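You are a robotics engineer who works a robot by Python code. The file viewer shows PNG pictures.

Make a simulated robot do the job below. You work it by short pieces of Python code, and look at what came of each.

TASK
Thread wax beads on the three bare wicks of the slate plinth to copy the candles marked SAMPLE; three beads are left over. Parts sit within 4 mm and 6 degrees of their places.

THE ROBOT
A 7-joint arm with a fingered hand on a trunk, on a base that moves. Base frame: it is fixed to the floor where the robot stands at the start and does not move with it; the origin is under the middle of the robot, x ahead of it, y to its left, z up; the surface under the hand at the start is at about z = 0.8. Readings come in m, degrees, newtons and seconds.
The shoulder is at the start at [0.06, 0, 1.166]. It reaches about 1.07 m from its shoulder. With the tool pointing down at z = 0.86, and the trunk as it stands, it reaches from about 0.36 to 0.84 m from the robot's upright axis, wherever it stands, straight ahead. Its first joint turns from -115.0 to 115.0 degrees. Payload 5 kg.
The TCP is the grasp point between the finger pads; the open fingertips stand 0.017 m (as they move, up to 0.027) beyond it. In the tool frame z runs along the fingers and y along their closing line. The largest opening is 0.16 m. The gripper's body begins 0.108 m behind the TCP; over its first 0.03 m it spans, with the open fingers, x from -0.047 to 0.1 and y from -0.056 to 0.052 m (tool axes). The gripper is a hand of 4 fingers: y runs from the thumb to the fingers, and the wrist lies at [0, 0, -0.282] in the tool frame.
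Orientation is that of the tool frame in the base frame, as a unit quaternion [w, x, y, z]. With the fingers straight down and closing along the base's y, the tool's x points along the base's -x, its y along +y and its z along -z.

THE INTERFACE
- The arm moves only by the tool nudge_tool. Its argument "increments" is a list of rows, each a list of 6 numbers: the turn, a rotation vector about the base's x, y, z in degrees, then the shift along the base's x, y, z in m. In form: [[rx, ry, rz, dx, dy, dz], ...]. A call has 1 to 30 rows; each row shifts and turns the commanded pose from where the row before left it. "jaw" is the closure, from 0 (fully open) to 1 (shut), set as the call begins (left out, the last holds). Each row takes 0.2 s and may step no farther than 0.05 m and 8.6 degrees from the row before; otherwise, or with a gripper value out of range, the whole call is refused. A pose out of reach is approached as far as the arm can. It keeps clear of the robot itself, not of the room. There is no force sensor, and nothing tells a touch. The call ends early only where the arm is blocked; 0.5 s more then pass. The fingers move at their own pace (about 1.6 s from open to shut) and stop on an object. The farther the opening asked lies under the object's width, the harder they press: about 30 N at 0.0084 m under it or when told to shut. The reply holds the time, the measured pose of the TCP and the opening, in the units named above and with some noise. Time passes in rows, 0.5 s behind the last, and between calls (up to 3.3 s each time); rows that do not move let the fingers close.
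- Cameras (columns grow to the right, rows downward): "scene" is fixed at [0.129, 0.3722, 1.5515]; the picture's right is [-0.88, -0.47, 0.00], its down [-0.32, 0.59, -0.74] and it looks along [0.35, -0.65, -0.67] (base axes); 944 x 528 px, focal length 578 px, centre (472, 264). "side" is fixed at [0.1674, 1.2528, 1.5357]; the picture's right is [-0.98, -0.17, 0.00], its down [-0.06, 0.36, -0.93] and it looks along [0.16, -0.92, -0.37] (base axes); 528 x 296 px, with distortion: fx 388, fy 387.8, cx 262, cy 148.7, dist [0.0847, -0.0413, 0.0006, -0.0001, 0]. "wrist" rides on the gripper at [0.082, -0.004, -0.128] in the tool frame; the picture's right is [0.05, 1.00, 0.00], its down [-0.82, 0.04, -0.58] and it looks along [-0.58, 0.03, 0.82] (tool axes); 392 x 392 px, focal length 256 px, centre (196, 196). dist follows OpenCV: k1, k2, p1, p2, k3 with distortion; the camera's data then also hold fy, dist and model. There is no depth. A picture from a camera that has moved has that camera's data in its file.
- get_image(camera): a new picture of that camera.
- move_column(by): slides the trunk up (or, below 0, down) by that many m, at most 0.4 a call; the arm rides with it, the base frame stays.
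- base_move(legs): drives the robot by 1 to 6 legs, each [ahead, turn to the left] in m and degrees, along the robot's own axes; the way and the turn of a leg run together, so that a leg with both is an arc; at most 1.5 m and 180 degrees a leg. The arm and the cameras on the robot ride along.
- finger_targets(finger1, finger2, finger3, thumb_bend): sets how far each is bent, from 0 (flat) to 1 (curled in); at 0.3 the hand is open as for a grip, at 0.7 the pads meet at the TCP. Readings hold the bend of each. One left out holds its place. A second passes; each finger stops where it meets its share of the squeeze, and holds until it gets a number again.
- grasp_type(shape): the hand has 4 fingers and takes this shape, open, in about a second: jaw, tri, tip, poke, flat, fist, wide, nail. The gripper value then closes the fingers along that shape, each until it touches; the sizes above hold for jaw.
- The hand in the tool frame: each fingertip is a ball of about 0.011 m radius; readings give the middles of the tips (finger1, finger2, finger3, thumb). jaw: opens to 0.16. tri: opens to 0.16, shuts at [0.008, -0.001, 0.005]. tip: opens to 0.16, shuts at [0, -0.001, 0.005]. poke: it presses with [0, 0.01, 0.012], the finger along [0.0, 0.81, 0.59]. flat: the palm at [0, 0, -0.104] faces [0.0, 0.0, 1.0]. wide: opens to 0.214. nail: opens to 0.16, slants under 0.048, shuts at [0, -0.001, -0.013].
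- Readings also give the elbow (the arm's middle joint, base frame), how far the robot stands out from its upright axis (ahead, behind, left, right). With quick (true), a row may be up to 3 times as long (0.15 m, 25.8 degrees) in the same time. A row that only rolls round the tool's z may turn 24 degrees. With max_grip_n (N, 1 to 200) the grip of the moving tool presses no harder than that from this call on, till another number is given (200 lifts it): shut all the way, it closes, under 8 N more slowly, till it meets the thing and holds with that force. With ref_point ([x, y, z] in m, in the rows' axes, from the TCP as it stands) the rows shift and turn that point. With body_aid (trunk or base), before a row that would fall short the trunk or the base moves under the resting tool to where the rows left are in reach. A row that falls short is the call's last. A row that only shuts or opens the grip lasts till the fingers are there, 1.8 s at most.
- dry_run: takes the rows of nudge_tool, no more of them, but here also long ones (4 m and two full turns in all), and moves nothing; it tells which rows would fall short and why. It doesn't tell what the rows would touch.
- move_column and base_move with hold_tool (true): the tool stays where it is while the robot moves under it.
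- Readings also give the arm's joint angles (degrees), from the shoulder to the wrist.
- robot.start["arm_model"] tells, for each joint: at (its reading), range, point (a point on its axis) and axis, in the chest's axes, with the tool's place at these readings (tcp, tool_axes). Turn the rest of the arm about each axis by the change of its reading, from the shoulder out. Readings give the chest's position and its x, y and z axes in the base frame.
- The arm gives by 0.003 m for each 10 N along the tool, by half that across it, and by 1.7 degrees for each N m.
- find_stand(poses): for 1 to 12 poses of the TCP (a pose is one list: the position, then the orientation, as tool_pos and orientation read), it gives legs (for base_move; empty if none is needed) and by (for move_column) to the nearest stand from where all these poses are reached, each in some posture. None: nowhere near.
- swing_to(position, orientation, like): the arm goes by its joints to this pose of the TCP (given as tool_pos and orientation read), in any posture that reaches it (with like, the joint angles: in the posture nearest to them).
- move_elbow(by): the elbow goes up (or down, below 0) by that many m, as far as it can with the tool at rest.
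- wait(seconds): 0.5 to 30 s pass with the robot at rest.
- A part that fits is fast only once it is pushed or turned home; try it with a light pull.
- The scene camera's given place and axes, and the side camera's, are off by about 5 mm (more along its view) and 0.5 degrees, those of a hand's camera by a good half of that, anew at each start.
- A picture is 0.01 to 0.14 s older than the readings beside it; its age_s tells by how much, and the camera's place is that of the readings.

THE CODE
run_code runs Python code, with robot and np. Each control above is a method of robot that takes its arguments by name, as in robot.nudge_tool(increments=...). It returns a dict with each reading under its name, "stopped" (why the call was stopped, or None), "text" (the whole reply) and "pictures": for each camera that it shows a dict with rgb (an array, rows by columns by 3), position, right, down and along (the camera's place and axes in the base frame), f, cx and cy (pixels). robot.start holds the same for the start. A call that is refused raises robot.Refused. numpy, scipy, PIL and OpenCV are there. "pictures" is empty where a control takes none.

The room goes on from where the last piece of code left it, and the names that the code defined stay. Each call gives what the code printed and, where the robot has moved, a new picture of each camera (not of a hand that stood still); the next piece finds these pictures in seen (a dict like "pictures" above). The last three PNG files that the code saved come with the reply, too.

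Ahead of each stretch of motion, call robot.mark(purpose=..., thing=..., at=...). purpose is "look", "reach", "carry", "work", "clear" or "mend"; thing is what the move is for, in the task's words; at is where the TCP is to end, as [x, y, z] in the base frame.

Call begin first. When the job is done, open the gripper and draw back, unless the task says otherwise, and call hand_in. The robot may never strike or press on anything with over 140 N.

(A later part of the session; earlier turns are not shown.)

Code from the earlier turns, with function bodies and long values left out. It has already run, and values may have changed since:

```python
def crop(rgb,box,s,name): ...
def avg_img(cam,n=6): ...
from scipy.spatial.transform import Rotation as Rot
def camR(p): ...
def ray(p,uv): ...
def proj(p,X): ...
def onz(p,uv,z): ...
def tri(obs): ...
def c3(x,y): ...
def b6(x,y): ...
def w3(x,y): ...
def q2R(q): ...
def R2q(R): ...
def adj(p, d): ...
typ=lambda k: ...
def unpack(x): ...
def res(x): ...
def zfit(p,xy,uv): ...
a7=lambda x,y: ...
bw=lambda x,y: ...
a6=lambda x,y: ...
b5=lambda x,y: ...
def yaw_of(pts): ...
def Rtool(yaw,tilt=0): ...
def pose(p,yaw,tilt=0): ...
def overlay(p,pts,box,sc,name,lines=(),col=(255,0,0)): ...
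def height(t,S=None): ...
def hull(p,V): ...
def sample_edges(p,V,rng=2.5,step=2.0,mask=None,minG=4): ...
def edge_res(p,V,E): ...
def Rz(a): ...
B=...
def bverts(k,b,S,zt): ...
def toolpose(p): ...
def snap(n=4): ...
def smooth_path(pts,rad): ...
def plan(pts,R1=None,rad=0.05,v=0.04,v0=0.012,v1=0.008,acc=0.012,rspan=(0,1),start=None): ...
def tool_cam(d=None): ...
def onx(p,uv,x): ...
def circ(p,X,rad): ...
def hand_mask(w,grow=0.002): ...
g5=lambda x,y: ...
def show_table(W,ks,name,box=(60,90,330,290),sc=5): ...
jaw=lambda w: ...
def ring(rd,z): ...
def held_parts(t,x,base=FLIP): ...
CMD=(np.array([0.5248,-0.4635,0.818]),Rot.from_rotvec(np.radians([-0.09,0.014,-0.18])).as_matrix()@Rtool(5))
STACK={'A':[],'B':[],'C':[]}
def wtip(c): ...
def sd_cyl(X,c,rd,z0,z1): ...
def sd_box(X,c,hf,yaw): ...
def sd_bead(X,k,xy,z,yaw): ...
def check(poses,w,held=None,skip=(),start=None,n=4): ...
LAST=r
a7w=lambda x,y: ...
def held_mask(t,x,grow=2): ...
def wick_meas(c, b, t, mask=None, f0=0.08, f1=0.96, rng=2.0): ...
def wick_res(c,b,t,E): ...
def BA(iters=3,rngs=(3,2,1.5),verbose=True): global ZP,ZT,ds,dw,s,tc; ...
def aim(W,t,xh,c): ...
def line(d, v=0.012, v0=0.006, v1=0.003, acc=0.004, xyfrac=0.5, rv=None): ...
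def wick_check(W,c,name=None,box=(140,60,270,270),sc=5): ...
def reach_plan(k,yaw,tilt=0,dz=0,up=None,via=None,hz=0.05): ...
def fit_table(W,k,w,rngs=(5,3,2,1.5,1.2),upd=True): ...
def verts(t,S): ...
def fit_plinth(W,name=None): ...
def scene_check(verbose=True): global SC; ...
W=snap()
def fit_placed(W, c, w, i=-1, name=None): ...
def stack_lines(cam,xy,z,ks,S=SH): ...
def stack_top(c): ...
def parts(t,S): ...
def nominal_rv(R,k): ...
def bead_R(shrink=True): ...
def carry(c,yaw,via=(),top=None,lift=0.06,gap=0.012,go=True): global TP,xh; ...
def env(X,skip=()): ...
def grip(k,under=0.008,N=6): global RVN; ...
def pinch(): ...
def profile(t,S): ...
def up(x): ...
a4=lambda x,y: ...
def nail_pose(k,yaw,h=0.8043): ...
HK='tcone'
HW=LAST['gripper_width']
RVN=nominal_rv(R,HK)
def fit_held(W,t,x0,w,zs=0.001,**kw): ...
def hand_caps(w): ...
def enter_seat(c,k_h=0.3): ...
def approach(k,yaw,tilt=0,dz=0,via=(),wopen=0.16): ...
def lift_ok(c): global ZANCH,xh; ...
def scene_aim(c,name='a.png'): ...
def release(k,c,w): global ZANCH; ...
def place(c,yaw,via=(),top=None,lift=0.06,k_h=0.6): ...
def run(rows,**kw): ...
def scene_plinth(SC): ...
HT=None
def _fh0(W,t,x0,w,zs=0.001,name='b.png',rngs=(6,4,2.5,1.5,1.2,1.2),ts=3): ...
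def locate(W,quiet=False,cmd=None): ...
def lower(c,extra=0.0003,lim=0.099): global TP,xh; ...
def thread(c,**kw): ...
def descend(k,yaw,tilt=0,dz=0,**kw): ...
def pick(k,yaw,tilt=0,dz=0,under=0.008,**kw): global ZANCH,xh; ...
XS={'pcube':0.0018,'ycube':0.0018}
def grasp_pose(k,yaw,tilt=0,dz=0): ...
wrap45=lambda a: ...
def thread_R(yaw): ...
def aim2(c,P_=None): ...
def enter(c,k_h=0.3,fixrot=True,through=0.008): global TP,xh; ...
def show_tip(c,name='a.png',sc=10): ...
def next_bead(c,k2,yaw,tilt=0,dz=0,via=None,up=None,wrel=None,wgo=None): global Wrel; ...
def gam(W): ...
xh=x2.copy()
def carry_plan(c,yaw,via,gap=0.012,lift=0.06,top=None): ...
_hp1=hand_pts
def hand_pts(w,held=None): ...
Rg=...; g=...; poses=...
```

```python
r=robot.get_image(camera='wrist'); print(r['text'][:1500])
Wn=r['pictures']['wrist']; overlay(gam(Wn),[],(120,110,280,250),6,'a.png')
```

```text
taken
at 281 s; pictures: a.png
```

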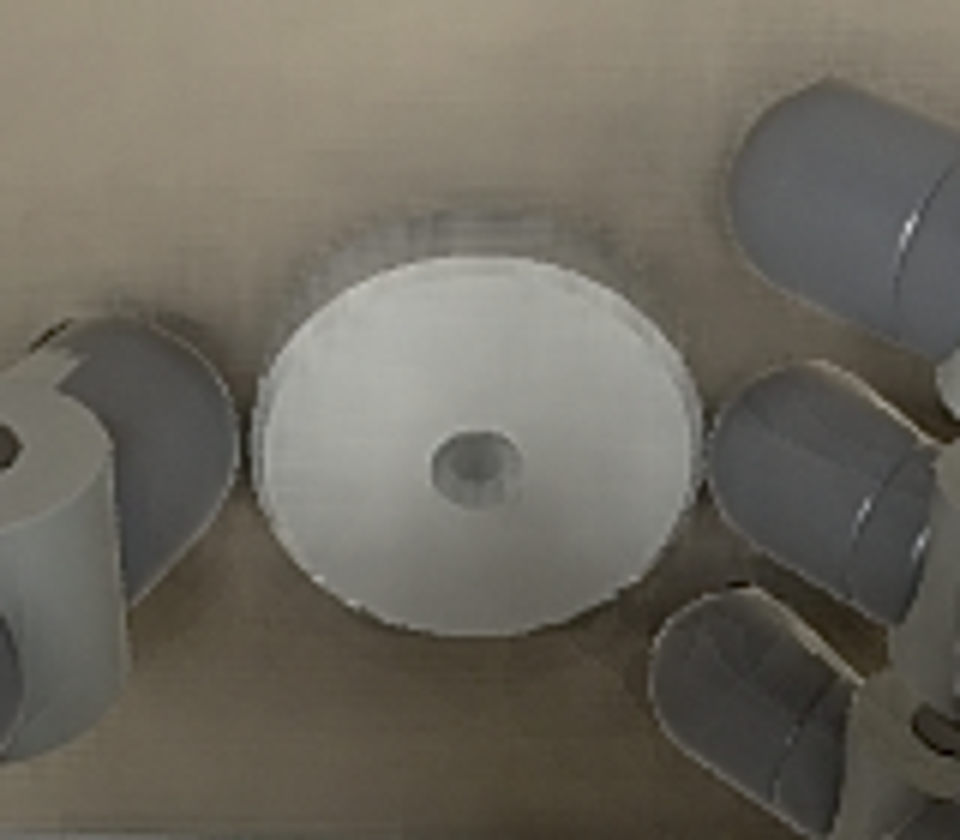

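```python
run(np.zeros((1,6)),settle=0); print('pinch',round(pinch()*1e3,1))
x1=xh.copy(); x1[0]=-0.0015; x1[3:]=RVN; xh=fit_held(W,HT,x1,HW)
```

```text
t 281.7 tcp [ 0.6343 -0.0688  0.8161] err mm [ 0.1 -0.2  0. ] eul [ 0.24 -0.08 -2.07] w 0.0411 q [1.5, 63.2, 49.3, 91.7, -74.1, 62.3, -55.7] 
 tips [[0.0302, 0.0291, 0.0054], [0.0, 0.0334, 0.0062], [-0.0302, 0.0291, 0.0057], [0.0, -0.0331, 0.0043]]
 vs cmd mm [-0.6 -3.5  0.3] deg [ 0.24 -0.09 -0.15]
pinch 43.5
held disc mid mm [-2.    0.39 11.29] rot deg [-0.5 -0.3 -0. ] edge bias -0.29 rms 0.35
at 282 s; pictures: scene, wrist, side, b.png
```

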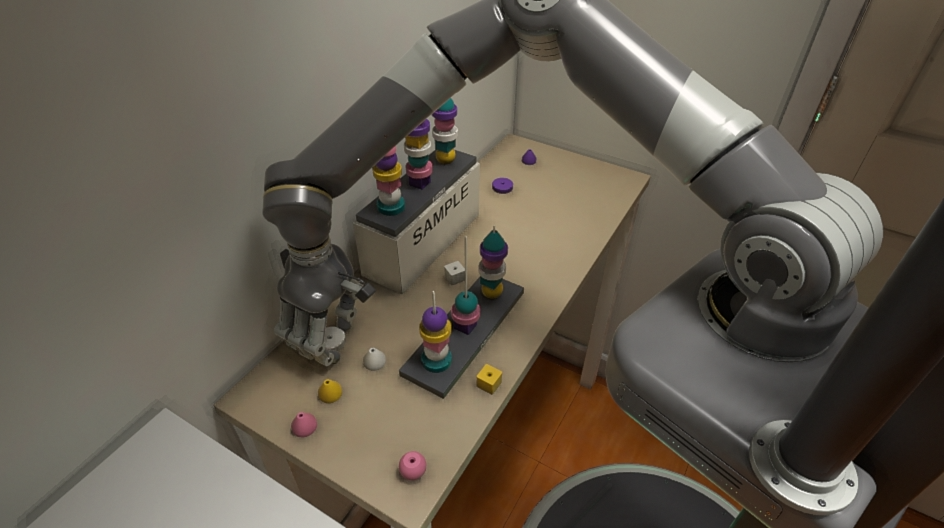

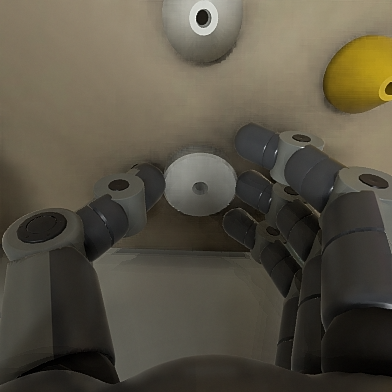

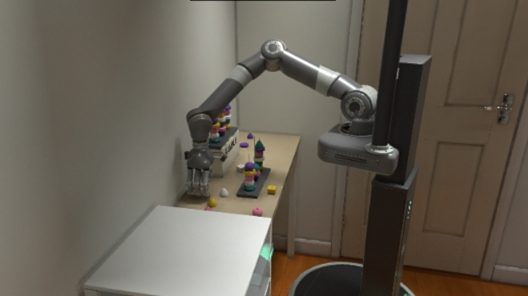

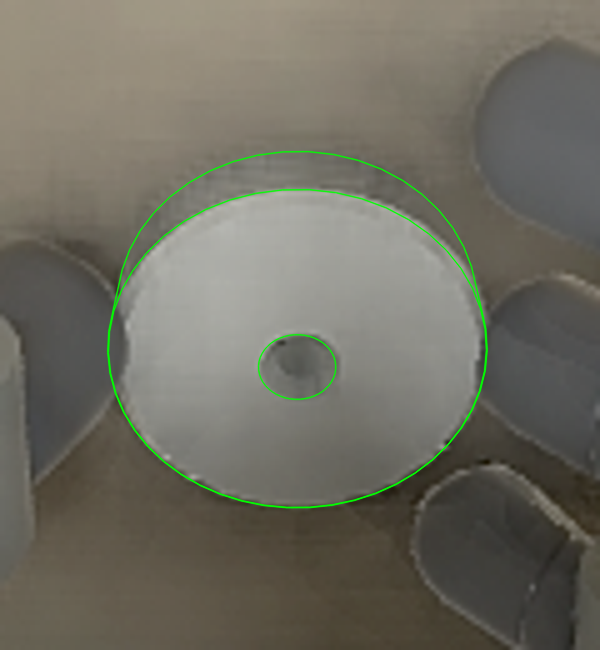

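```python
xh=fit_held(W,HT,xh,HW,zs=0.0003)
RSPAN=(0.2,0.92)
hov,rows,poses=carry_plan('B',-70,[[0.58,-0.10,1.05]],lift=0.07,top=1.085); check(poses,HW,HK)
p=np.r_[wtip('B')[:2],0.912]; check([(p,Rtool(-70))],0.054,start=(p+[0,0,0.1],Rtool(-70)),skip=['wickB'])
print(lift_ok('B'))
```

```text
held disc mid mm [-1.38  0.61 10.66] rot deg [ 0.9 -0.1 -0. ] edge bias -0.16 rms 0.23
clear mm: [('wickB', 12, 20), ('wall', 13, 1), ('ycone', 21, 1), ('wcone', 40, 1)] of 20 rows
clear mm: [('A:ydisc', 18, 1), ('A:pball', 22, 1), ('B:tball', 23, 1), ('A:kcube', 28, 1)] of 1 rows
 vs cmd mm [-0.  -1.2  0.5] deg [ 0.22 -0.06 -0.24]
held disc mid mm [-1.34  0.82 10.94] rot deg [ 0.9 -0.1 -0. ] edge bias -0.16 rms 0.23
lift check: image shift px [ 0.3 -0.3] z 0.3
True
at 283 s; pictures: scene, wrist, side, b.png
```

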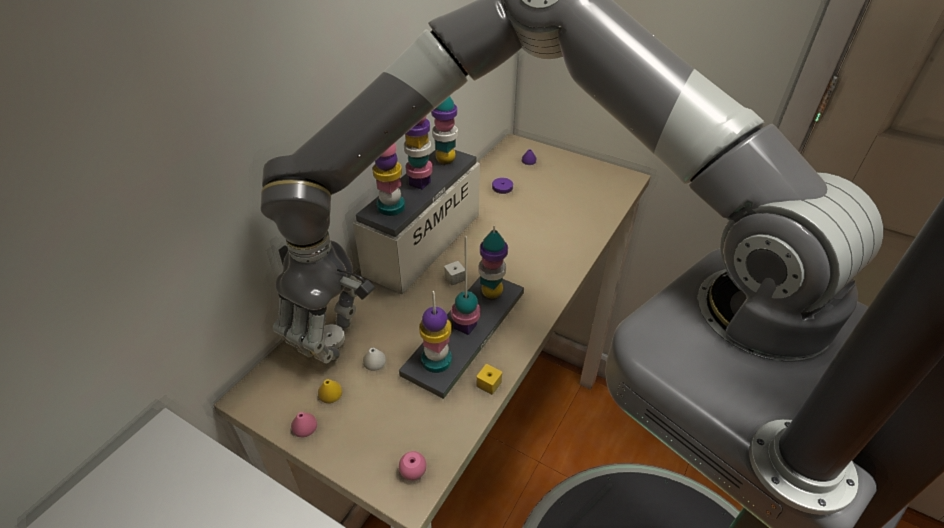

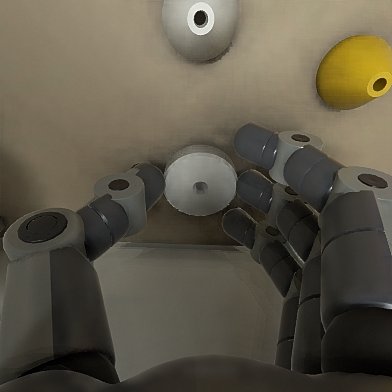

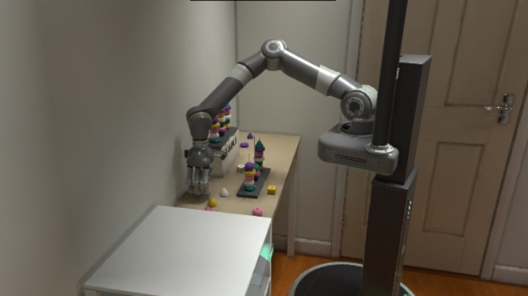

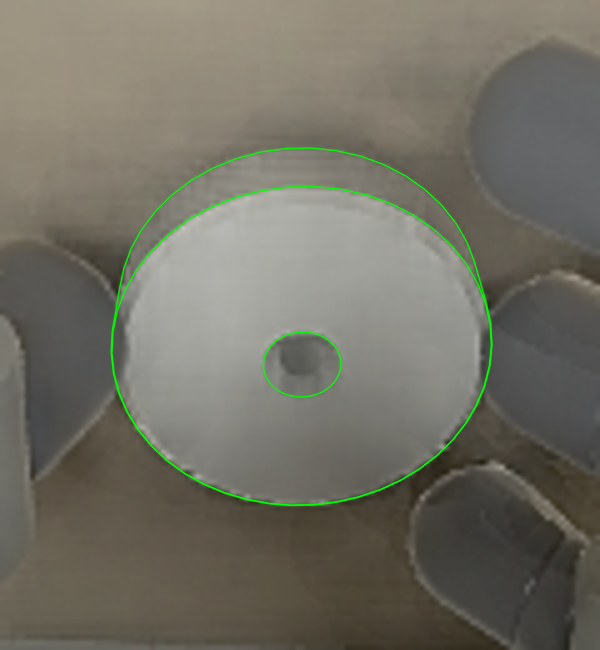

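```python
ZANCH=0.0107; xh=fit_held(W,HT,xh,HW,zs=0.0004)
print(place('B',-70,via=[[0.58,-0.10,1.05]],lift=0.06,top=1.085,k_h=0.3))
```

```text
held disc mid mm [-1.23  0.81 10.76] rot deg [ 0.9 -0.1 -0. ] edge bias -0.21 rms 0.23
clear mm: [('wickB', 12, 20), ('wall', 13, 1), ('ycone', 24, 1), ('wcone', 40, 1)] of 20 rows
t 287.3 tcp [ 0.4483 -0.1963  1.0441] err mm [ 0.4 -0.8  2.4] eul [  0.08  -0.32 -70.14] w 0.0404 q [48.7, 14.0, 74.5, 125.5, -33.9, 60.7, -19.9] 
 tips [[0.0302, 0.0291, 0.0054], [-0.0001, 0.0342, 0.0065], [-0.0302, 0.0291, 0.0057], [0.0, -0.0331, 0.0043]]
 vs cmd mm [ 0.4 -2.1  2.9] deg [-0.27  0.04 -0.14]
held disc mid mm [-1.48  0.6  10.7 ] rot deg [-0.   0.3 -0. ] edge bias -0.13 rms 0.26
locate: fix mm [ 0.3 -1.1 -1.6] true-cmd [ 0.7 -3.1  1.3] res {'plinth': 0.1, 'ycube': 0.4, 'wcone': 0.5, 'pcone': 0.1, 'pdisc2': 0.2} {'B': (9, -0.1)}
AIM bottom-tip mm [-0.2 -1.2 12. ] mid [-0.2 -1.2] lean [0.  0.3] yaw-row 
moved in hand mm [-0.2 -0.2 -0.1] deg [-1.   0.3 -0. ]
AIM bottom-tip mm [-0.2 -1.2 12. ] mid [-0.2 -1.2] lean [0.  0.3] yaw-row 
AIM bottom-tip mm [-0.2 -1.2 12. ] mid [-0.2 -1.2] lean [0.  0.3] yaw-row 
corr mm [0.2 0.9] rot [ 0. -0.  0.]
 vs cmd mm [-1.1 -1.3  0.4] deg [-0.04 -0.21 -0.07]
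held disc mid mm [-1.88  0.7  10.64] rot deg [ 0.7 -0.1 -0. ] edge bias -0.03 rms 0.24
locate: fix mm [ 1.6 -0.7  0.4] true-cmd [ 0.5 -2.   0.8] res {'plinth': 0.2, 'ycube': 0.2, 'wcone': 0.5, 'pcone': 0.1, 'pdisc2': 0.1} {'B': (5, 0.01)}
AIM bottom-tip mm [  0.1   0.5 -21.7] mid [0.1 0.5] lean [-0.2  0. ] yaw-row 
moved in hand px [0.1 0.6] deg [ 0.7 -0.3 -0. ]
AIM bottom-tip mm [  0.1   0.5 -21.7] mid [0.1 0.5] lean [-0.2  0. ] yaw-row 
down mm -94.5 left to slide 9.8
 vs cmd mm [ 0.2 -2.9  1.9] deg [ 0.05 -0.25 -0.11]
held disc mid mm [-1.58  0.78 10.72] rot deg [-0.1  0.6 -0. ] edge bias -0.11 rms 0.29
locate: fix mm [ 0.7 -0.6 -1. ] true-cmd [ 0.9 -3.5  0.9] res {'plinth': 0.1, 'ycube': 0.3, 'wcone': 0.5, 'wcube': 0.7, 'pdisc2': 0.1} {'B': (34, -0.01)}
AIM bottom-tip mm [   0.4   -1.  -116.2] mid [ 0.4 -1. ] lean [-0.2  0. ] yaw-row 
gap to stack mm 10.2 moved in hand px [ 0.2 -0.5] deg [-0.7  0.7 -0. ]
True
at 291 s; pictures: scene, wrist, side, a.png, b.png
```

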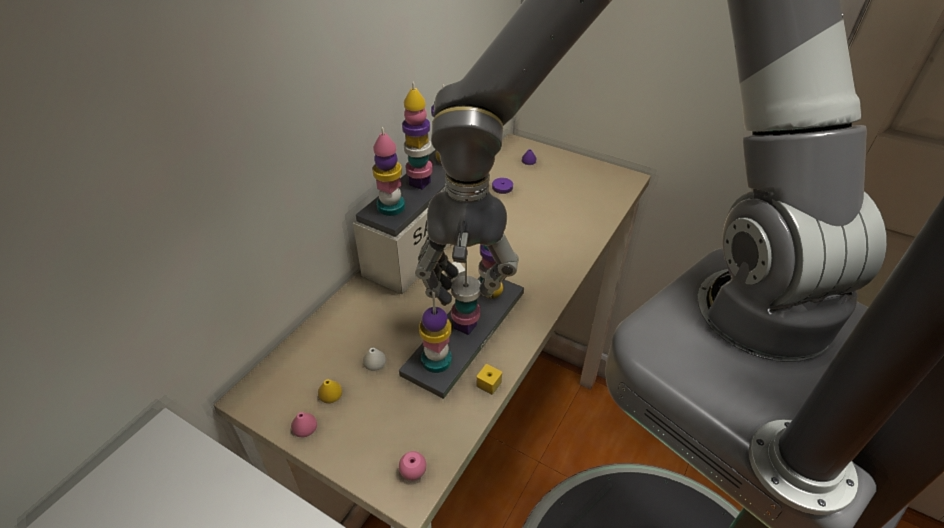

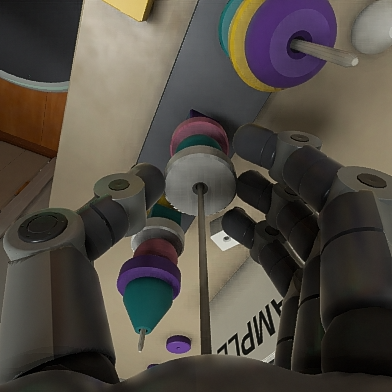

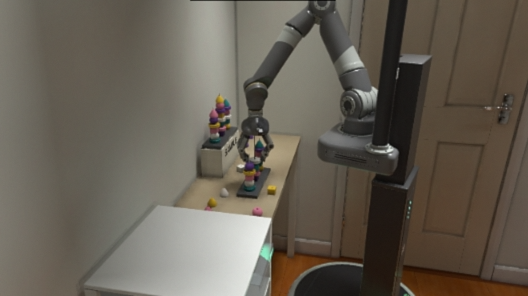

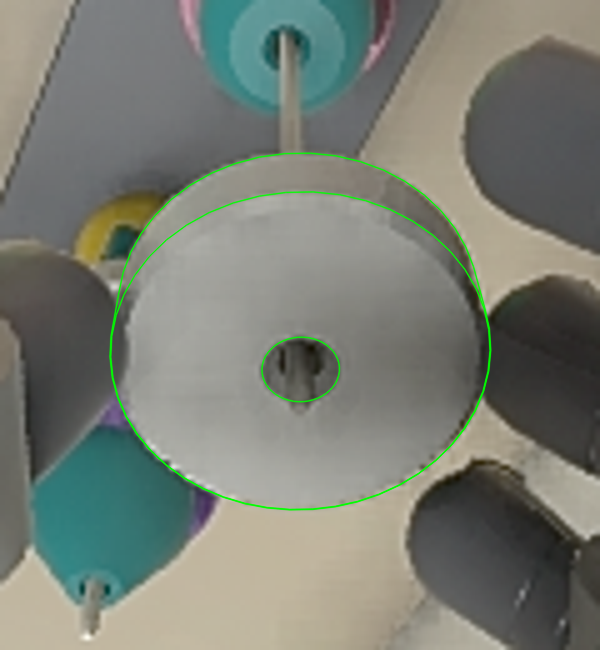

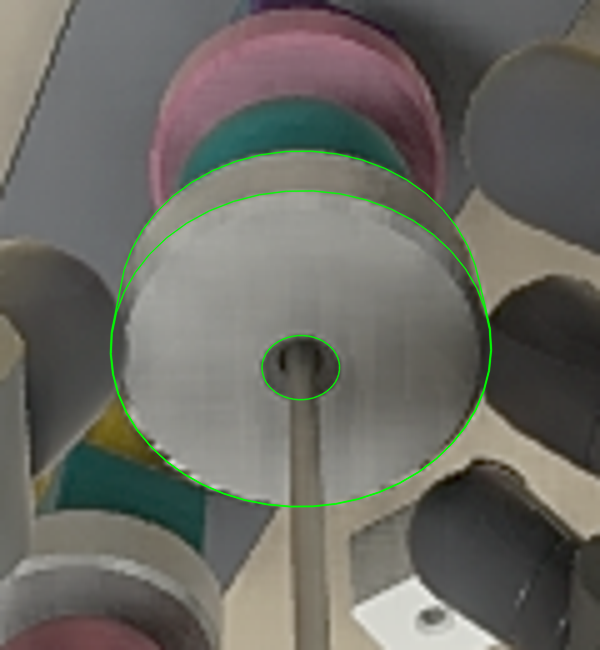

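```python
print(B['ycube'])
print(next_bead('B','ycube',B['ycube'][2],dz=0.001,via=[[0.362,-0.13,1.05]],up=1.075,wrel=0.054,wgo=0.054))
show_table(W,['ycube'],'b.png',box=(90,80,310,250),sc=4)
```

```text
[ 0.36578788 -0.12076314 -4.01391535]
clear mm: [('wickB', 6, 1), ('A:ydisc', 15, 1), ('A:pball', 17, 1), ('B:tball', 25, 1)] of 20 rows
clear mm: [('plinth', 5, 1), ('wickA', 24, 1), ('A:pball', 25, 1), ('A:tdisc', 26, 1)] of 1 rows
 vs cmd mm [ 0.1 -2.9  2.1] deg [ 0.04 -0.26 -0.12]
placed wdisc2 off mm,deg [0.9 0.2 2.2 0. ] rms 0.57
t 297.4 tcp [ 0.365  -0.1205  0.8734] err mm [1.1 1.9 1.2] eul [-0.14 -0.15 -4.16] w 0.0538 q [14.4, 29.2, 50.5, 143.2, -62.2, 32.2, -31.2] 
 tips [[0.0303, 0.0368, 0.0068], [0.0001, 0.0386, 0.0065], [-0.0302, 0.0378, 0.006], [0.0, -0.0404, 0.0034]]
 vs cmd mm [ 1.2 -1.   3.3] deg [-0.15 -0.14 -0.15]
ycube shift [ 0.6  1.2 -0.4] -> [ 0.3664 -0.1196 -4.4551] rms 1.03
True
at 297 s; pictures: scene, wrist, side, a.png, b.png
```

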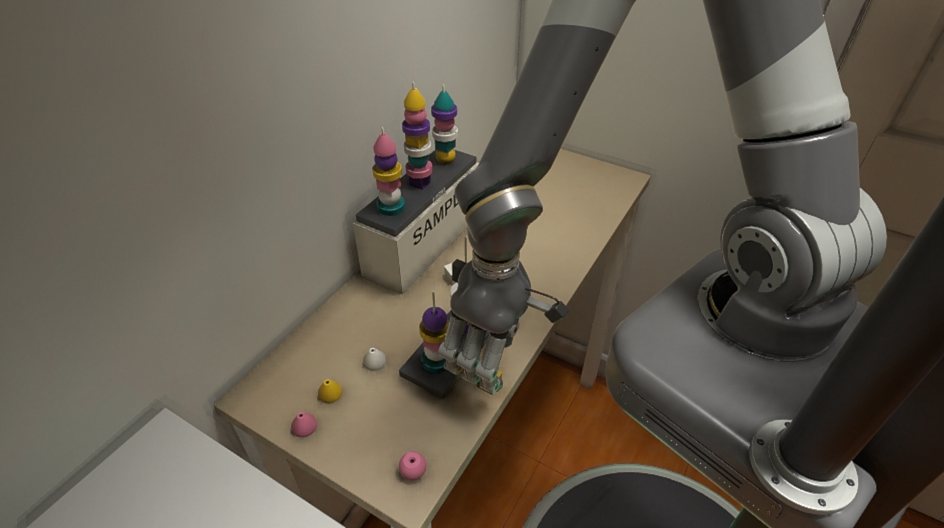

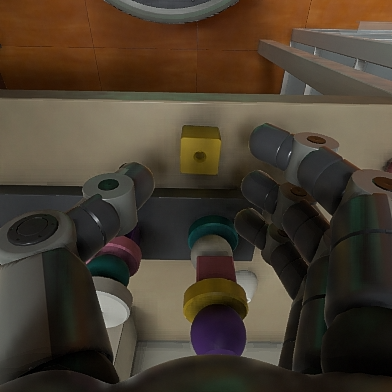

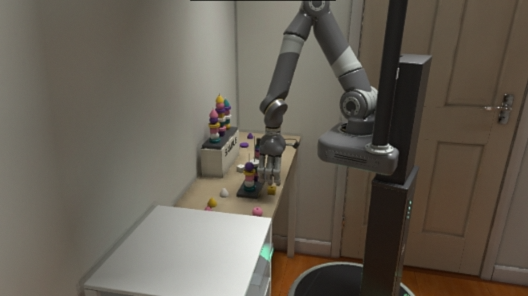

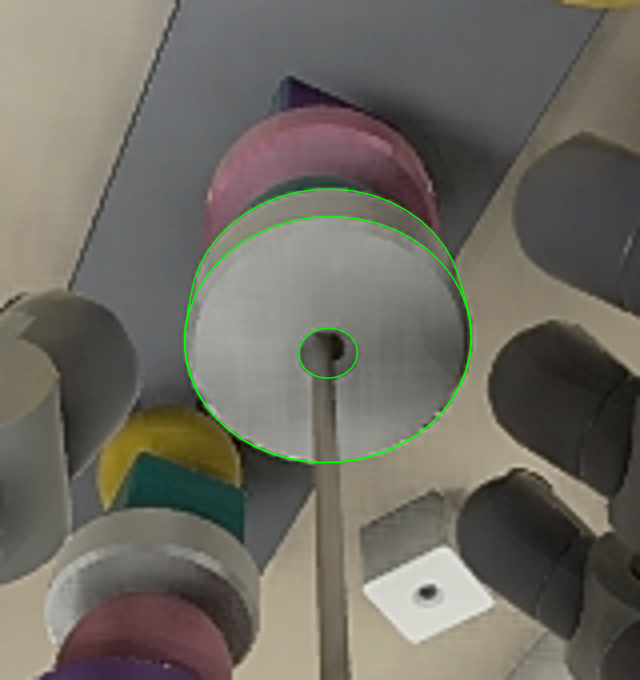

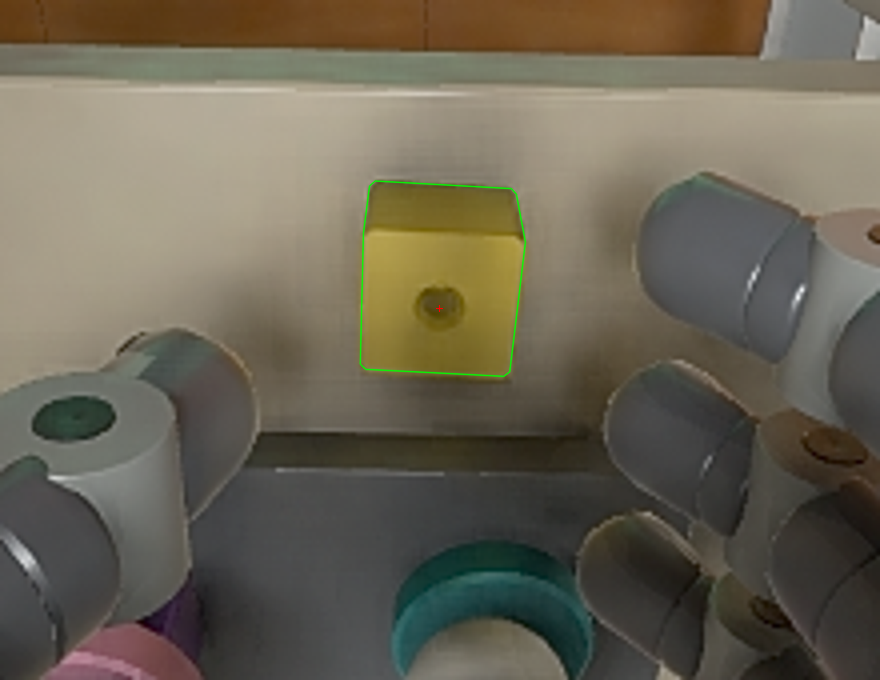

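```python
print(pick('ycube',B['ycube'][2],dz=0.001,jaw=jaw(0.045)))
```

```text
t 298.8 tcp [ 0.3648 -0.1208  0.8218] err mm [-0.2 -1.5 -1.3] eul [-0.1  -0.04 -4.15] w 0.045 q [2.7, 35.5, 37.2, 142.2, -75.8, 25.6, -15.4] 
 tips [[0.0297, 0.0324, 0.0061], [-0.0006, 0.0329, 0.0056], [-0.0302, 0.0336, 0.0067], [0.0005, -0.0352, 0.0039]]
 vs cmd mm [ 1.  -2.5  1.9] deg [-0.11 -0.03  0.16]
ycube shift [-1.6 -0.7  0.4] -> [ 0.3648 -0.1203 -4.0727] rms 1.06
grip point in tool mm [0.1 0.5 6.4]
t 300.1 tcp [ 0.3648 -0.121   0.8222] err mm [-0.1 -0.2  0.5] eul [-0.1  -0.1  -4.16] w 0.0256 q [2.7, 35.4, 37.2, 142.2, -75.8, 25.6, -15.4] 
 tips [[0.0296, 0.0206, 0.0061], [0.0003, 0.0243, 0.0075], [-0.0298, 0.021, 0.0058], [0.0008, -0.0235, 0.0032]]
 vs cmd mm [ 0.9 -2.7  2.4] deg [-0.11 -0.09  0.15]
held cube mid mm [-0.03  1.15  7.86] rot deg [ 1.  -1.1 -0.3] edge bias 0.46 rms 0.32
before closing mm [0.  0.5 8.8] [-0.1  0.1 -0.1]
pinch 24.8
True
at 300 s; pictures: scene, wrist, side, b.png
```

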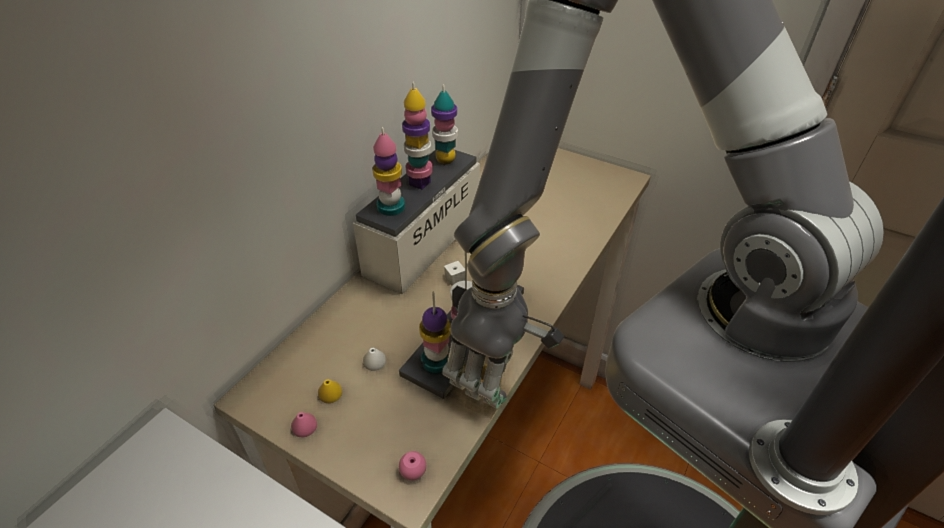

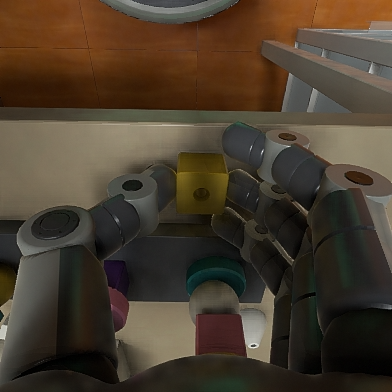

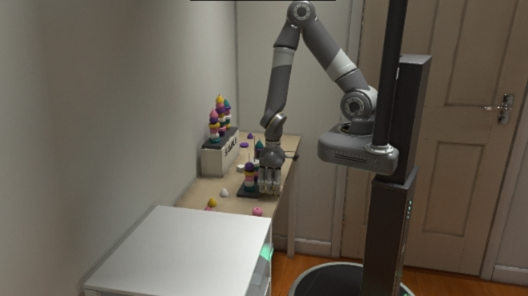

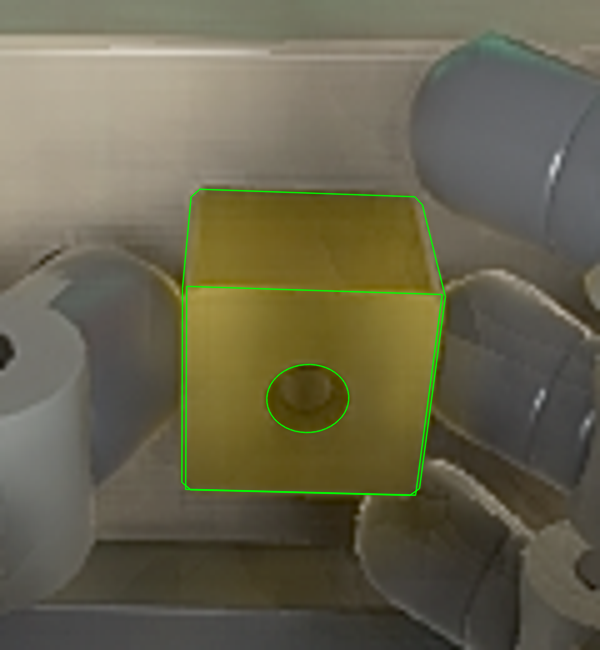

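```python
best=None
for rs in[(0.2,0.92),(0.3,0.92),(0.38,0.93)]:
    RSPAN=rs; hov,rows,poses=carry_plan('B',-92.3,[[0.355,-0.14,1.065]],lift=0.07,top=1.088); check(poses[3:-2],HW,HK,start=poses[2])
RSPAN=(0.25,0.92); hov,rows,poses=carry_plan('B',-92.3,[[0.355,-0.14,1.065]],lift=0.07,top=1.088); m=check(poses[3:-2],HW,HK,start=poses[2])
if m>0.012:
    if carry('B',-92.3,[[0.355,-0.14,1.065]],lift=0.07,top=1.088): scene_aim('B')
```

```text
clear mm: [('wickB', 15, 19), ('plinth', 16, 1), ('A:ydisc', 23, 3), ('wickA', 24, 1)] of 19 rows
clear mm: [('plinth', 13, 1), ('wickB', 14, 22), ('A:ydisc', 23, 3), ('wickA', 24, 1)] of 22 rows
clear mm: [('plinth', 12, 1), ('wickB', 14, 25), ('A:ydisc', 23, 3), ('wickA', 24, 1)] of 25 rows
clear mm: [('plinth', 14, 1), ('wickB', 15, 21), ('A:ydisc', 23, 3), ('wickA', 24, 1)] of 21 rows
clear mm: [('plinth', 5, 1), ('wickB', 8, 26), ('A:ydisc', 23, 6), ('wickA', 24, 1)] of 26 rows
t 306.0 tcp [ 0.4476 -0.1959  1.0445] err mm [-1.3  1.9 -2.7] eul [  0.31   0.25 -92.66] w 0.0256 q [95.5, -10.8, 110.3, 125.5, -2.7, 59.9, -26.7] 
 tips [[0.0291, 0.0204, 0.0044], [0.0003, 0.0243, 0.0075], [-0.0303, 0.0191, 0.0045], [0.0008, -0.0235, 0.0032]]
 vs cmd mm [-0.3 -0.8 -0.3] deg [ 0.05 -0.15 -0.02]
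held cube mid mm [-0.24  1.31  8.02] rot deg [ 2.4 -0.4  0.2] edge bias 0.23 rms 0.41
locate: fix mm [ 0.4 -1.1  0.6] true-cmd [ 0.1 -1.9  0.3] res {'plinth': 0.4, 'pcone': 0.2, 'pdisc2': 0.1} {'B': (10, -0.03)}
AIM bottom-tip mm [-0.7  0.2 10.7] mid [-0.5  0.1] lean [ 1.  -0.1] yaw-row -0.5
moved in hand mm [-0.2  0.2  0.2] deg [1.4 0.7 0.6]
at 306 s; pictures: scene, wrist, side, b.png, a.png
```

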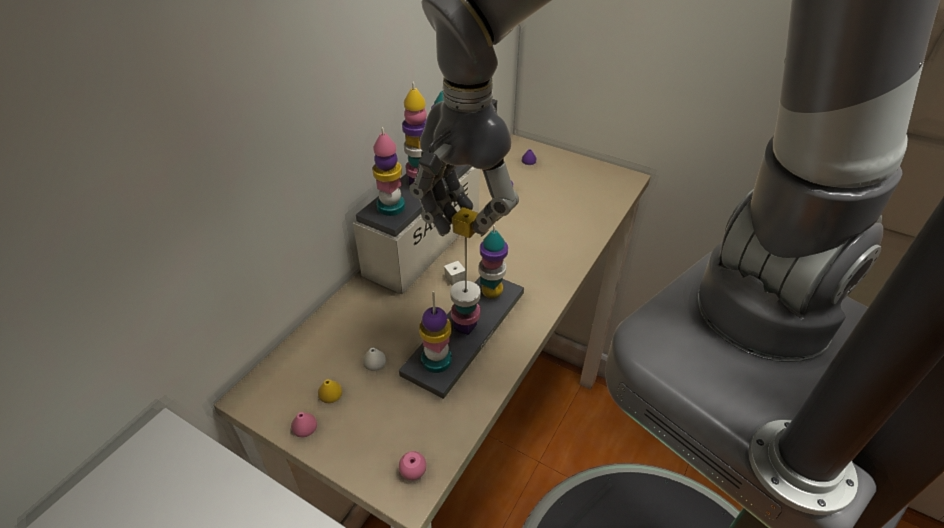

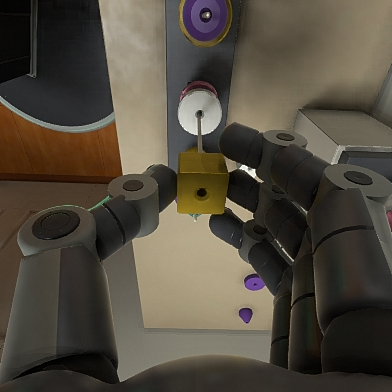

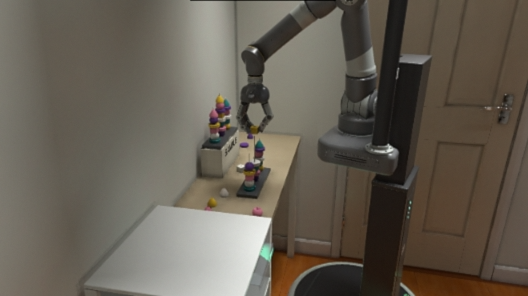

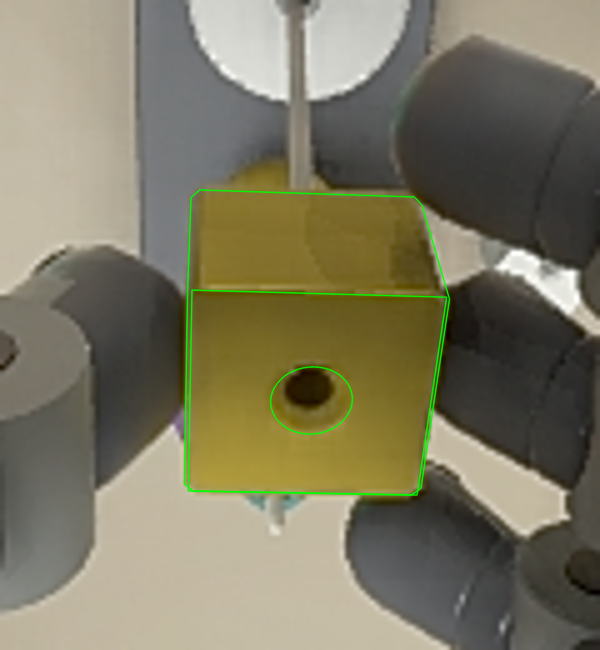

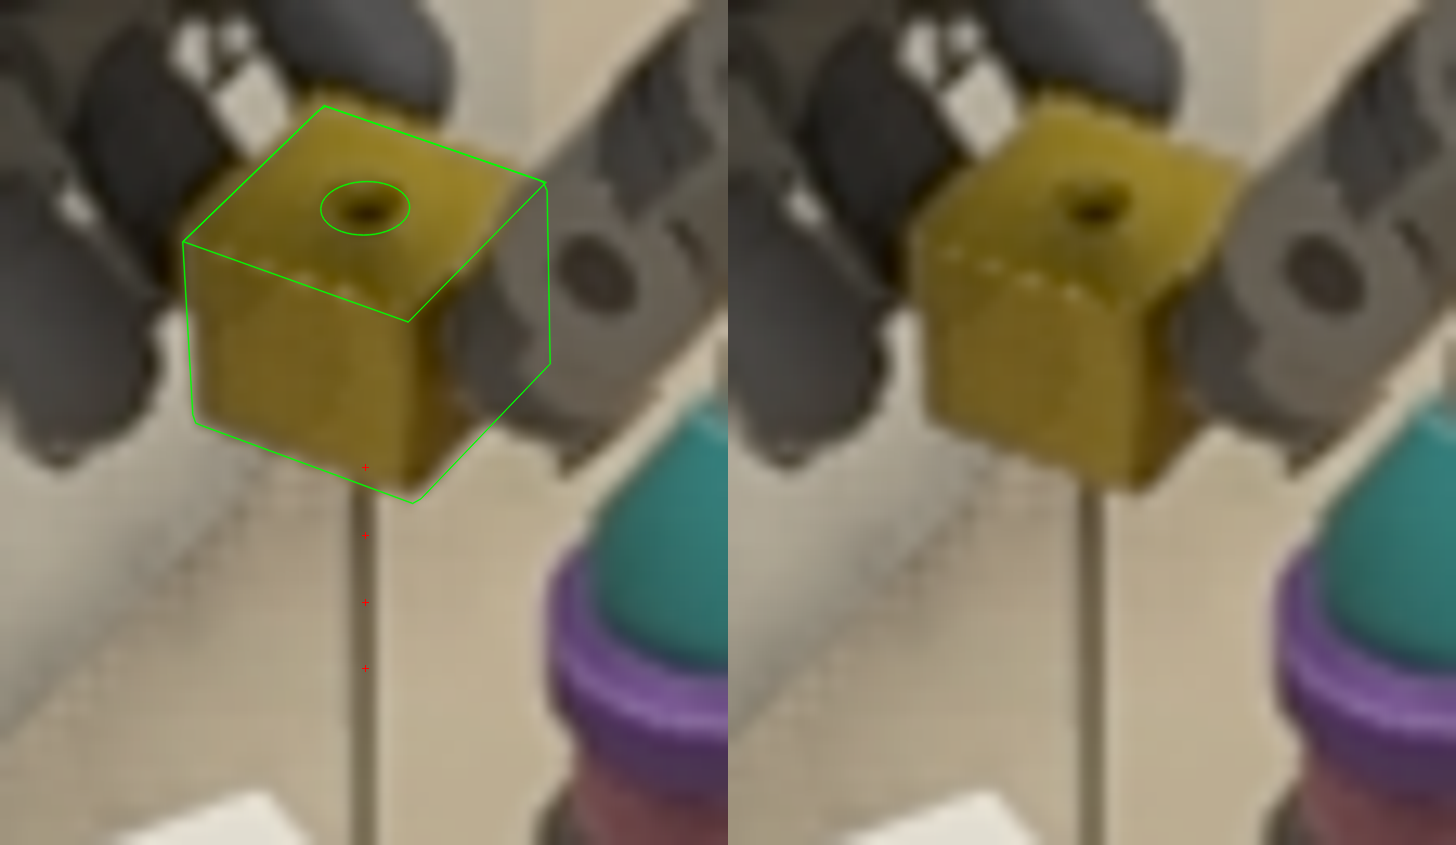

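```python
am=robot.start['arm_model']; print(am if len(str(am))<2500 else str(am)[:2500]); print({k:v for k,v in LAST.items() if k not in('pictures','text')})
rows=line([0,0,-0.125],v=0.008,v0=0.005,v1=0.003); print(len(rows), robot.dry_run(increments=rows.tolist())['text'])
```

```text
{'at': [76.94, 25.49, 36.5, 87.69, -40.43, 85.47, -153.05], 'range': [[-112.0, 112.0], [-18.0, 155.0], [-147.0, 147.0], [2.0, 147.0], [-164.0, 164.0], [-164.0, 164.0], [-172.0, 172.0]], 'point': [[0.06, 0.0001, -0.0999], [0.06, 0.0001, 0.0001], [0.0712, -0.0485, 0.1048], [0.127, -0.1847, 0.3356], [0.2235, -0.2744, 0.3329], [0.4231, -0.4319, 0.2503], [0.4231, -0.4319, 0.1803]], 'axis': [[0.0, -0.0001, -1.0], [0.9742, 0.2259, 0.0], [0.0972, -0.4192, 0.9027], [0.6618, 0.7046, 0.2559], [0.7467, -0.5889, -0.3093], [0.7719, 0.3922, -0.5003], [-0.0001, -0.0002, -1.0]], 'slides': [False, False, False, False, False, False, False], 'tcp': [0.4231, -0.4319, -0.0315], 'tool_axes': [[-1.0, 0.0003, 0.0001], [0.0003, 1.0, -0.0002], [-0.0001, -0.0002, -1.0]]}
{'stopped': None, 'time': 306.0, 'tool_pos': [0.4468, -0.1961, 1.0473], 'orientation': [0.001, 0.723, 0.691, 0.003], 'gripper_width': 0.0256, 'shape': 'jaw', 'bend': [0.66, 0.62, 0.66, 0.64], 'fingertips': [[0.0291, 0.0204, 0.0044], [0.0003, 0.0243, 0.0075], [-0.0303, 0.0191, 0.0045], [0.0008, -0.0235, 0.0032]], 'joint angles': [95.5, -10.8, 110.3, 125.5, -2.7, 59.9, -26.7], 'elbow': [0.1215, -0.1319, 1.5426], "joints allow a turn about the tool's z of": [200.0, -150.0], 'trunk travel left (down, up)': [-0.775, 0.215], 'robot x, y, heading': [-0.0051, -0.1738, -20.1], 'stands out': [0.515, 0.302, 0.345, 0.345], 'chest position': [-0.0079, -0.1726, 1.1667], 'chest axes': [[0.9398, -0.3417, 0.0], [0.3417, 0.9398, 0.0], [0.0, 0.0, 1.0]]}
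17 would fall short: row 10, 11, 12, 13, 14, 15, 16 (row 10: joint 1, 2 at its end (1 is at the shoulder); short by 0.005 m and 0.0 degrees; another posture of the arm reaches the last pose; with body_aid the robot looks for a place from which the rows are in reach)
fingertips at the last pose, as now bent (base frame): [[0.468, -0.167, 0.917], [0.471, -0.198, 0.915], [0.464, -0.227, 0.917], [0.422, -0.195, 0.919]]
at 306 s; pictures: scene, wrist, side
```

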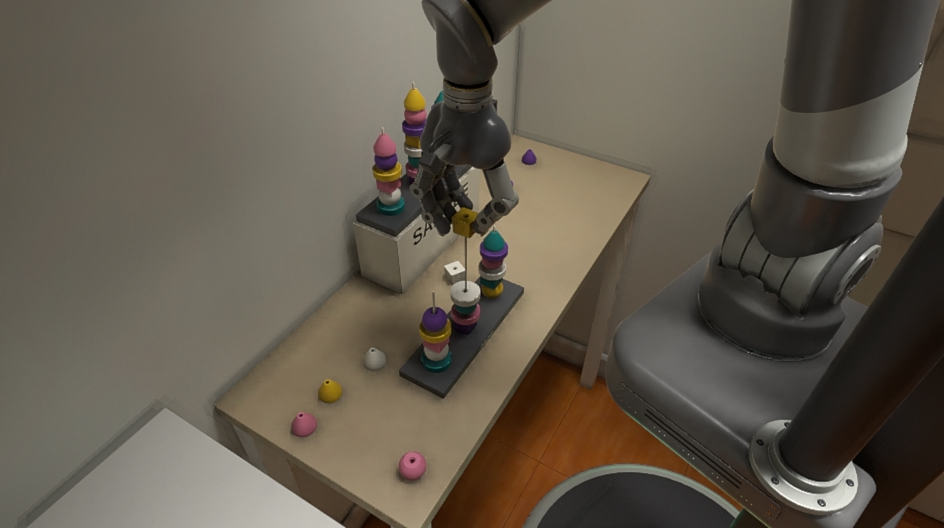

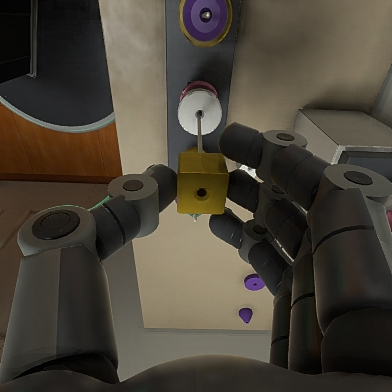

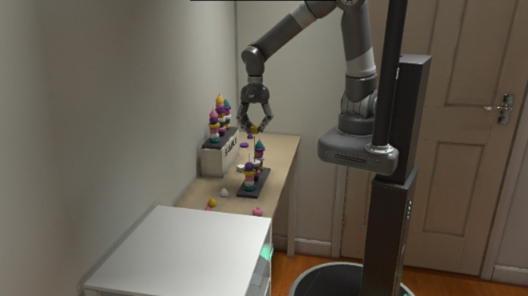

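```python
AQ=np.array(am['at']); AP=np.array(am['point']); AA=np.array(am['axis']); AR=np.array(am['range']); AT=np.array(am['tcp']); ATR=np.array(am['tool_axes']).T
CH=np.array(LAST['chest position']); CR=np.array(LAST['chest axes']).T
def fk(q,dz=0):
    R=np.eye(3); t=np.zeros(3); P=[];A=[]
    for i in range(7):
        P.append(R@AP[i]+t); A.append(R@AA[i]); Ri=Rot.from_rotvec(AA[i]/np.linalg.norm(AA[i])*np.radians(q[i]-AQ[i])).as_matrix()
        t=R@(AP[i]-Ri@AP[i])+t; R=R@Ri
    p=CR@(R@AT+t)+CH+[0,0,dz]; P=np.array(P)@CR.T+CH+[0,0,dz]; A=np.array(A)@CR.T
    return p,CR@R@ATR,np.vstack([np.cross(A,p-P).T,A.T]),P
def ik(q,p,R,dz=0):
    q=np.array(q,float)
    for it in range(40):
        pc,Rc,J,_=fk(q,dz); e=np.r_[p-pc,Rot.from_matrix(R@Rc.T).as_rotvec()]
        if np.linalg.norm(e)<1e-5: break
        d=np.degrees(J.T@np.linalg.solve(J@J.T+1e-5*np.eye(6),e)); d*=min(1,3/np.abs(d).max()); q=np.clip(q+d,AR[:,0],AR[:,1])
    return q,np.linalg.norm(e[:3])
def simq(q,poses,dz=0,every=3):
    for i,(p,R) in enumerate(poses):
        q,e=ik(q,p,R,dz)
        if every and(i%every==0 or i==len(poses)-1): print('  ',i,p.round(3),q.round(0),'err',round(e*1e3,1))
    return q
qn=np.array(LAST['joint angles']); print(fk(qn)[0],CMD[0])
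print('replay'); simq([2.7,35.4,37.2,142.2,-75.8,25.6,-15.4],poses,every=3)
for like in([44.7,9.7,69.0,126.0,-28.6,59.0,-3.4],[30,10,50,126,-20,59,-3],[60,30,85,126,-50,70,10],[10,6,30,126,-10,56,-15]):
    qt,e=ik(like,*fk(qn)[:2]); print('target',qt.round(1),e)
    print([((fk(qn+(qt-qn)*f)[0]-fk(qn)[0])*1e3).round(0).tolist() for f in(.1,.3,.5,.7,.9)])
```

```text
[ 0.44520309 -0.19625421  1.04755041] [ 0.44792613 -0.19504312  1.04477818]
replay
   0 [ 0.364 -0.118  0.822] [  3.  36.  37. 142. -75.  26. -16.] err 0.0
   3 [ 0.364 -0.118  0.851] [  9.  32.  44. 142. -68.  29. -25.] err 0.0
   6 [ 0.363 -0.121  0.901] [ 21.  26.  58. 143. -55.  36. -40.] err 0.0
   9 [ 0.361 -0.126  0.953] [ 36.  17.  72. 142. -39.  41. -46.] err 0.0
   12 [ 0.359 -0.133  1.004] [ 69.   9. 103. 141. -26.  49. -43.] err 0.0
   15 [ 0.37  -0.146  1.052] [ 84.  15. 118. 136. -33.  61. -22.] err 0.0
   18 [ 0.405 -0.17   1.077] [ 87.  10. 115. 129. -28.  65. -14.] err 0.0
   21 [ 0.445 -0.193  1.072] [ 90.  -7. 107. 124.  -9.  64. -22.] err 0.0
   24 [ 0.448 -0.195  1.046] [ 96. -12. 110. 125.  -1.  60. -28.] err 0.0
   25 [ 0.448 -0.195  1.045] [ 96. -12. 110. 125.  -1.  60. -28.] err 0.0
target [ 44.8  10.3  68.5 125.5 -28.1  59.6  -2.4] 9.181257905110275e-08
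[[1.0, 0.0, 10.0], [2.0, 0.0, 24.0], [2.0, 0.0, 29.0], [2.0, -0.0, 24.0], [1.0, -0.0, 10.0]]
target [ 29.8   6.5  51.4 125.5 -22.   58.8  -7.6] 1.1645739993902575e-07
[[2.0, 0.0, 11.0], [4.0, 1.0, 26.0], [5.0, 1.0, 31.0], [4.0, 1.0, 26.0], [2.0, 0.0, 11.0]]
target [ 55.8  26.8  87.4 125.5 -50.5  67.3  14.2] 2.8318997555581624e-07
[[-3.0, 2.0, 12.0], [-7.0, 2.0, 29.0], [-9.0, -0.0, 35.0], [-7.0, -2.0, 29.0], [-3.0, -2.0, 12.0]]
target [  8.9   4.7  29.3 125.5 -18.4  58.6 -11. ] 4.687187884120754e-08
[[3.0, 0.0, 13.0], [6.0, 2.0, 31.0], [7.0, 2.0, 36.0], [6.0, 2.0, 29.0], [2.0, 1.0, 11.0]]
at 306 s; pictures: none, as the robot has not moved
```

```python
def path(p0,R0,pts,R1,rspan=(0.2,0.9)):
    return plan([np.array(v) for v in pts],R1,rad=0.05,v=0.03,start=(np.array(p0),R0),rspan=rspan)[1]
bx,by=0.448,-0.195
for dzt,arm in[(-0.123,0),(-0.085,-0.038)]:
    print('=== trunk',dzt)
    q=simq(qn,[(CMD[0]+[0,0,arm*f],CMD[1]) for f in(.2,.4,.6,.8,1)],every=4)
    p=CMD[0]+[0,0,arm+dzt]
    print('to pdisc2'); q=simq(q,path(p,CMD[1],[[bx,by,1.075],[0.47,-0.40,1.05],[0.55,-0.58,0.95],[0.587,-0.611,0.866],[0.587,-0.611,0.816]],Rtool(-45)),dzt,every=4)
    print('back'); q=simq(q,path([0.587,-0.611,0.816],Rtool(-45),[[0.587,-0.611,0.87],[0.50,-0.52,1.0],[0.46,-0.33,1.07],[bx,by,1.085],[bx,by,0.945]],Rtool(-60)),dzt,every=4)
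```

```text
=== trunk -0.123
   0 [ 0.448 -0.195  1.045] [ 97. -12. 111. 125.  -1.  60. -28.] err 0.0
   4 [ 0.448 -0.195  1.045] [ 97. -12. 111. 125.  -1.  60. -28.] err 0.0
to pdisc2
   0 [ 0.448 -0.195  0.933] [ 95. -10. 110. 124.  -4.  62. -26.] err 0.0
   4 [ 0.448 -0.197  1.043] [ 87.   9. 112. 115. -33.  82. -12.] err 0.0
   8 [ 0.459 -0.3    1.062] [ 82.  10.  94. 109. -35.  86. -34.] err 0.0
   12 [ 0.477 -0.412  1.041] [ 68.  24.  76. 101. -50.  88. -49.] err 0.0
   16 [ 0.518 -0.508  0.99 ] [ 58.  38.  66.  90. -62.  90. -66.] err 0.0
   20 [ 0.562 -0.589  0.923] [ 50.  51.  58.  75. -70.  91. -82.] err 0.0
   24 [ 0.587 -0.611  0.824] [ 46.  62.  54.  70. -74.  85. -82.] err 0.0
   25 [ 0.587 -0.611  0.816] [ 46.  62.  54.  70. -74.  84. -81.] err 0.0
back
   0 [ 0.587 -0.611  0.828] [ 46.  61.  54.  70. -73.  85. -82.] err 0.0
   4 [ 0.551 -0.573  0.924] [ 52.  50.  60.  79. -69.  89. -82.] err 0.0
   8 [ 0.499 -0.503  1.003] [ 63.  36.  69.  92. -62.  91. -77.] err 0.0
   12 [ 0.474 -0.395  1.046] [ 71.  24.  82. 103. -51.  90. -67.] err 0.0
   16 [ 0.456 -0.282  1.075] [ 83.  15. 102. 108. -41.  90. -57.] err 0.0
   20 [ 0.448 -0.195  1.032] [ 82.  10. 108. 116. -33.  80. -43.] err 0.0
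   24 [ 0.448 -0.195  0.945] [ 88. -11. 103. 123.  -4.  64. -61.] err 0.0
=== trunk -0.085
   0 [ 0.448 -0.195  1.037] [ 98. -13. 112. 126.   0.  59. -29.] err 0.0
   4 [ 0.448 -0.195  1.007] [103. -17. 116. 127.   7.  55. -32.] err 0.0
to pdisc2
   0 [ 0.448 -0.195  0.933] [101. -16. 115. 127.   5.  56. -31.] err 0.0
   4 [ 0.448 -0.197  1.043] [ 86.   5. 107. 118. -25.  74. -14.] err 0.0
   8 [ 0.459 -0.3    1.062] [ 72.   8.  83. 113. -31.  79. -33.] err 0.0
   12 [ 0.477 -0.412  1.041] [ 65.  24.  71. 105. -47.  81. -47.] err 0.0
   16 [ 0.518 -0.508  0.99 ] [ 56.  39.  62.  93. -60.  84. -63.] err 0.0
   20 [ 0.562 -0.589  0.923] [ 49.  52.  54.  77. -67.  85. -79.] err 0.0
   24 [ 0.587 -0.611  0.824] [ 45.  63.  50.  71. -71.  79. -80.] err 0.0
   25 [ 0.587 -0.611  0.816] [ 44.  64.  50.  71. -71.  79. -80.] err 0.0
back
   0 [ 0.587 -0.611  0.828] [ 45.  63.  51.  71. -71.  80. -80.] err 0.0
   4 [ 0.551 -0.573  0.924] [ 51.  51.  56.  82. -67.  83. -79.] err 0.0
   8 [ 0.499 -0.503  1.003] [ 61.  37.  65.  96. -59.  84. -75.] err 0.0
   12 [ 0.474 -0.395  1.046] [ 68.  24.  77. 106. -49.  83. -65.] err 0.0
   16 [ 0.456 -0.282  1.075] [ 79.  12.  95. 112. -37.  82. -56.] err 0.0
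   20 [ 0.448 -0.195  1.032] [ 77.   4.  99. 119. -24.  72. -47.] err 0.0
   24 [ 0.448 -0.195  0.945] [ 96. -16. 109. 126.   5.  59. -65.] err 0.0
at 306 s; pictures: none, as the robot has not moved
```

```python
rows=line([0,0,-0.032],v=0.006,v0=0.004,v1=0.003); print(len(rows), robot.dry_run(increments=rows.tolist())['text'])
```

```text
7 every row is in reach
fingertips at the last pose, as now bent (base frame): [[0.468, -0.167, 1.01], [0.471, -0.198, 1.008], [0.464, -0.227, 1.01], [0.422, -0.195, 1.012]]
at 306 s; pictures: scene, wrist, side
```

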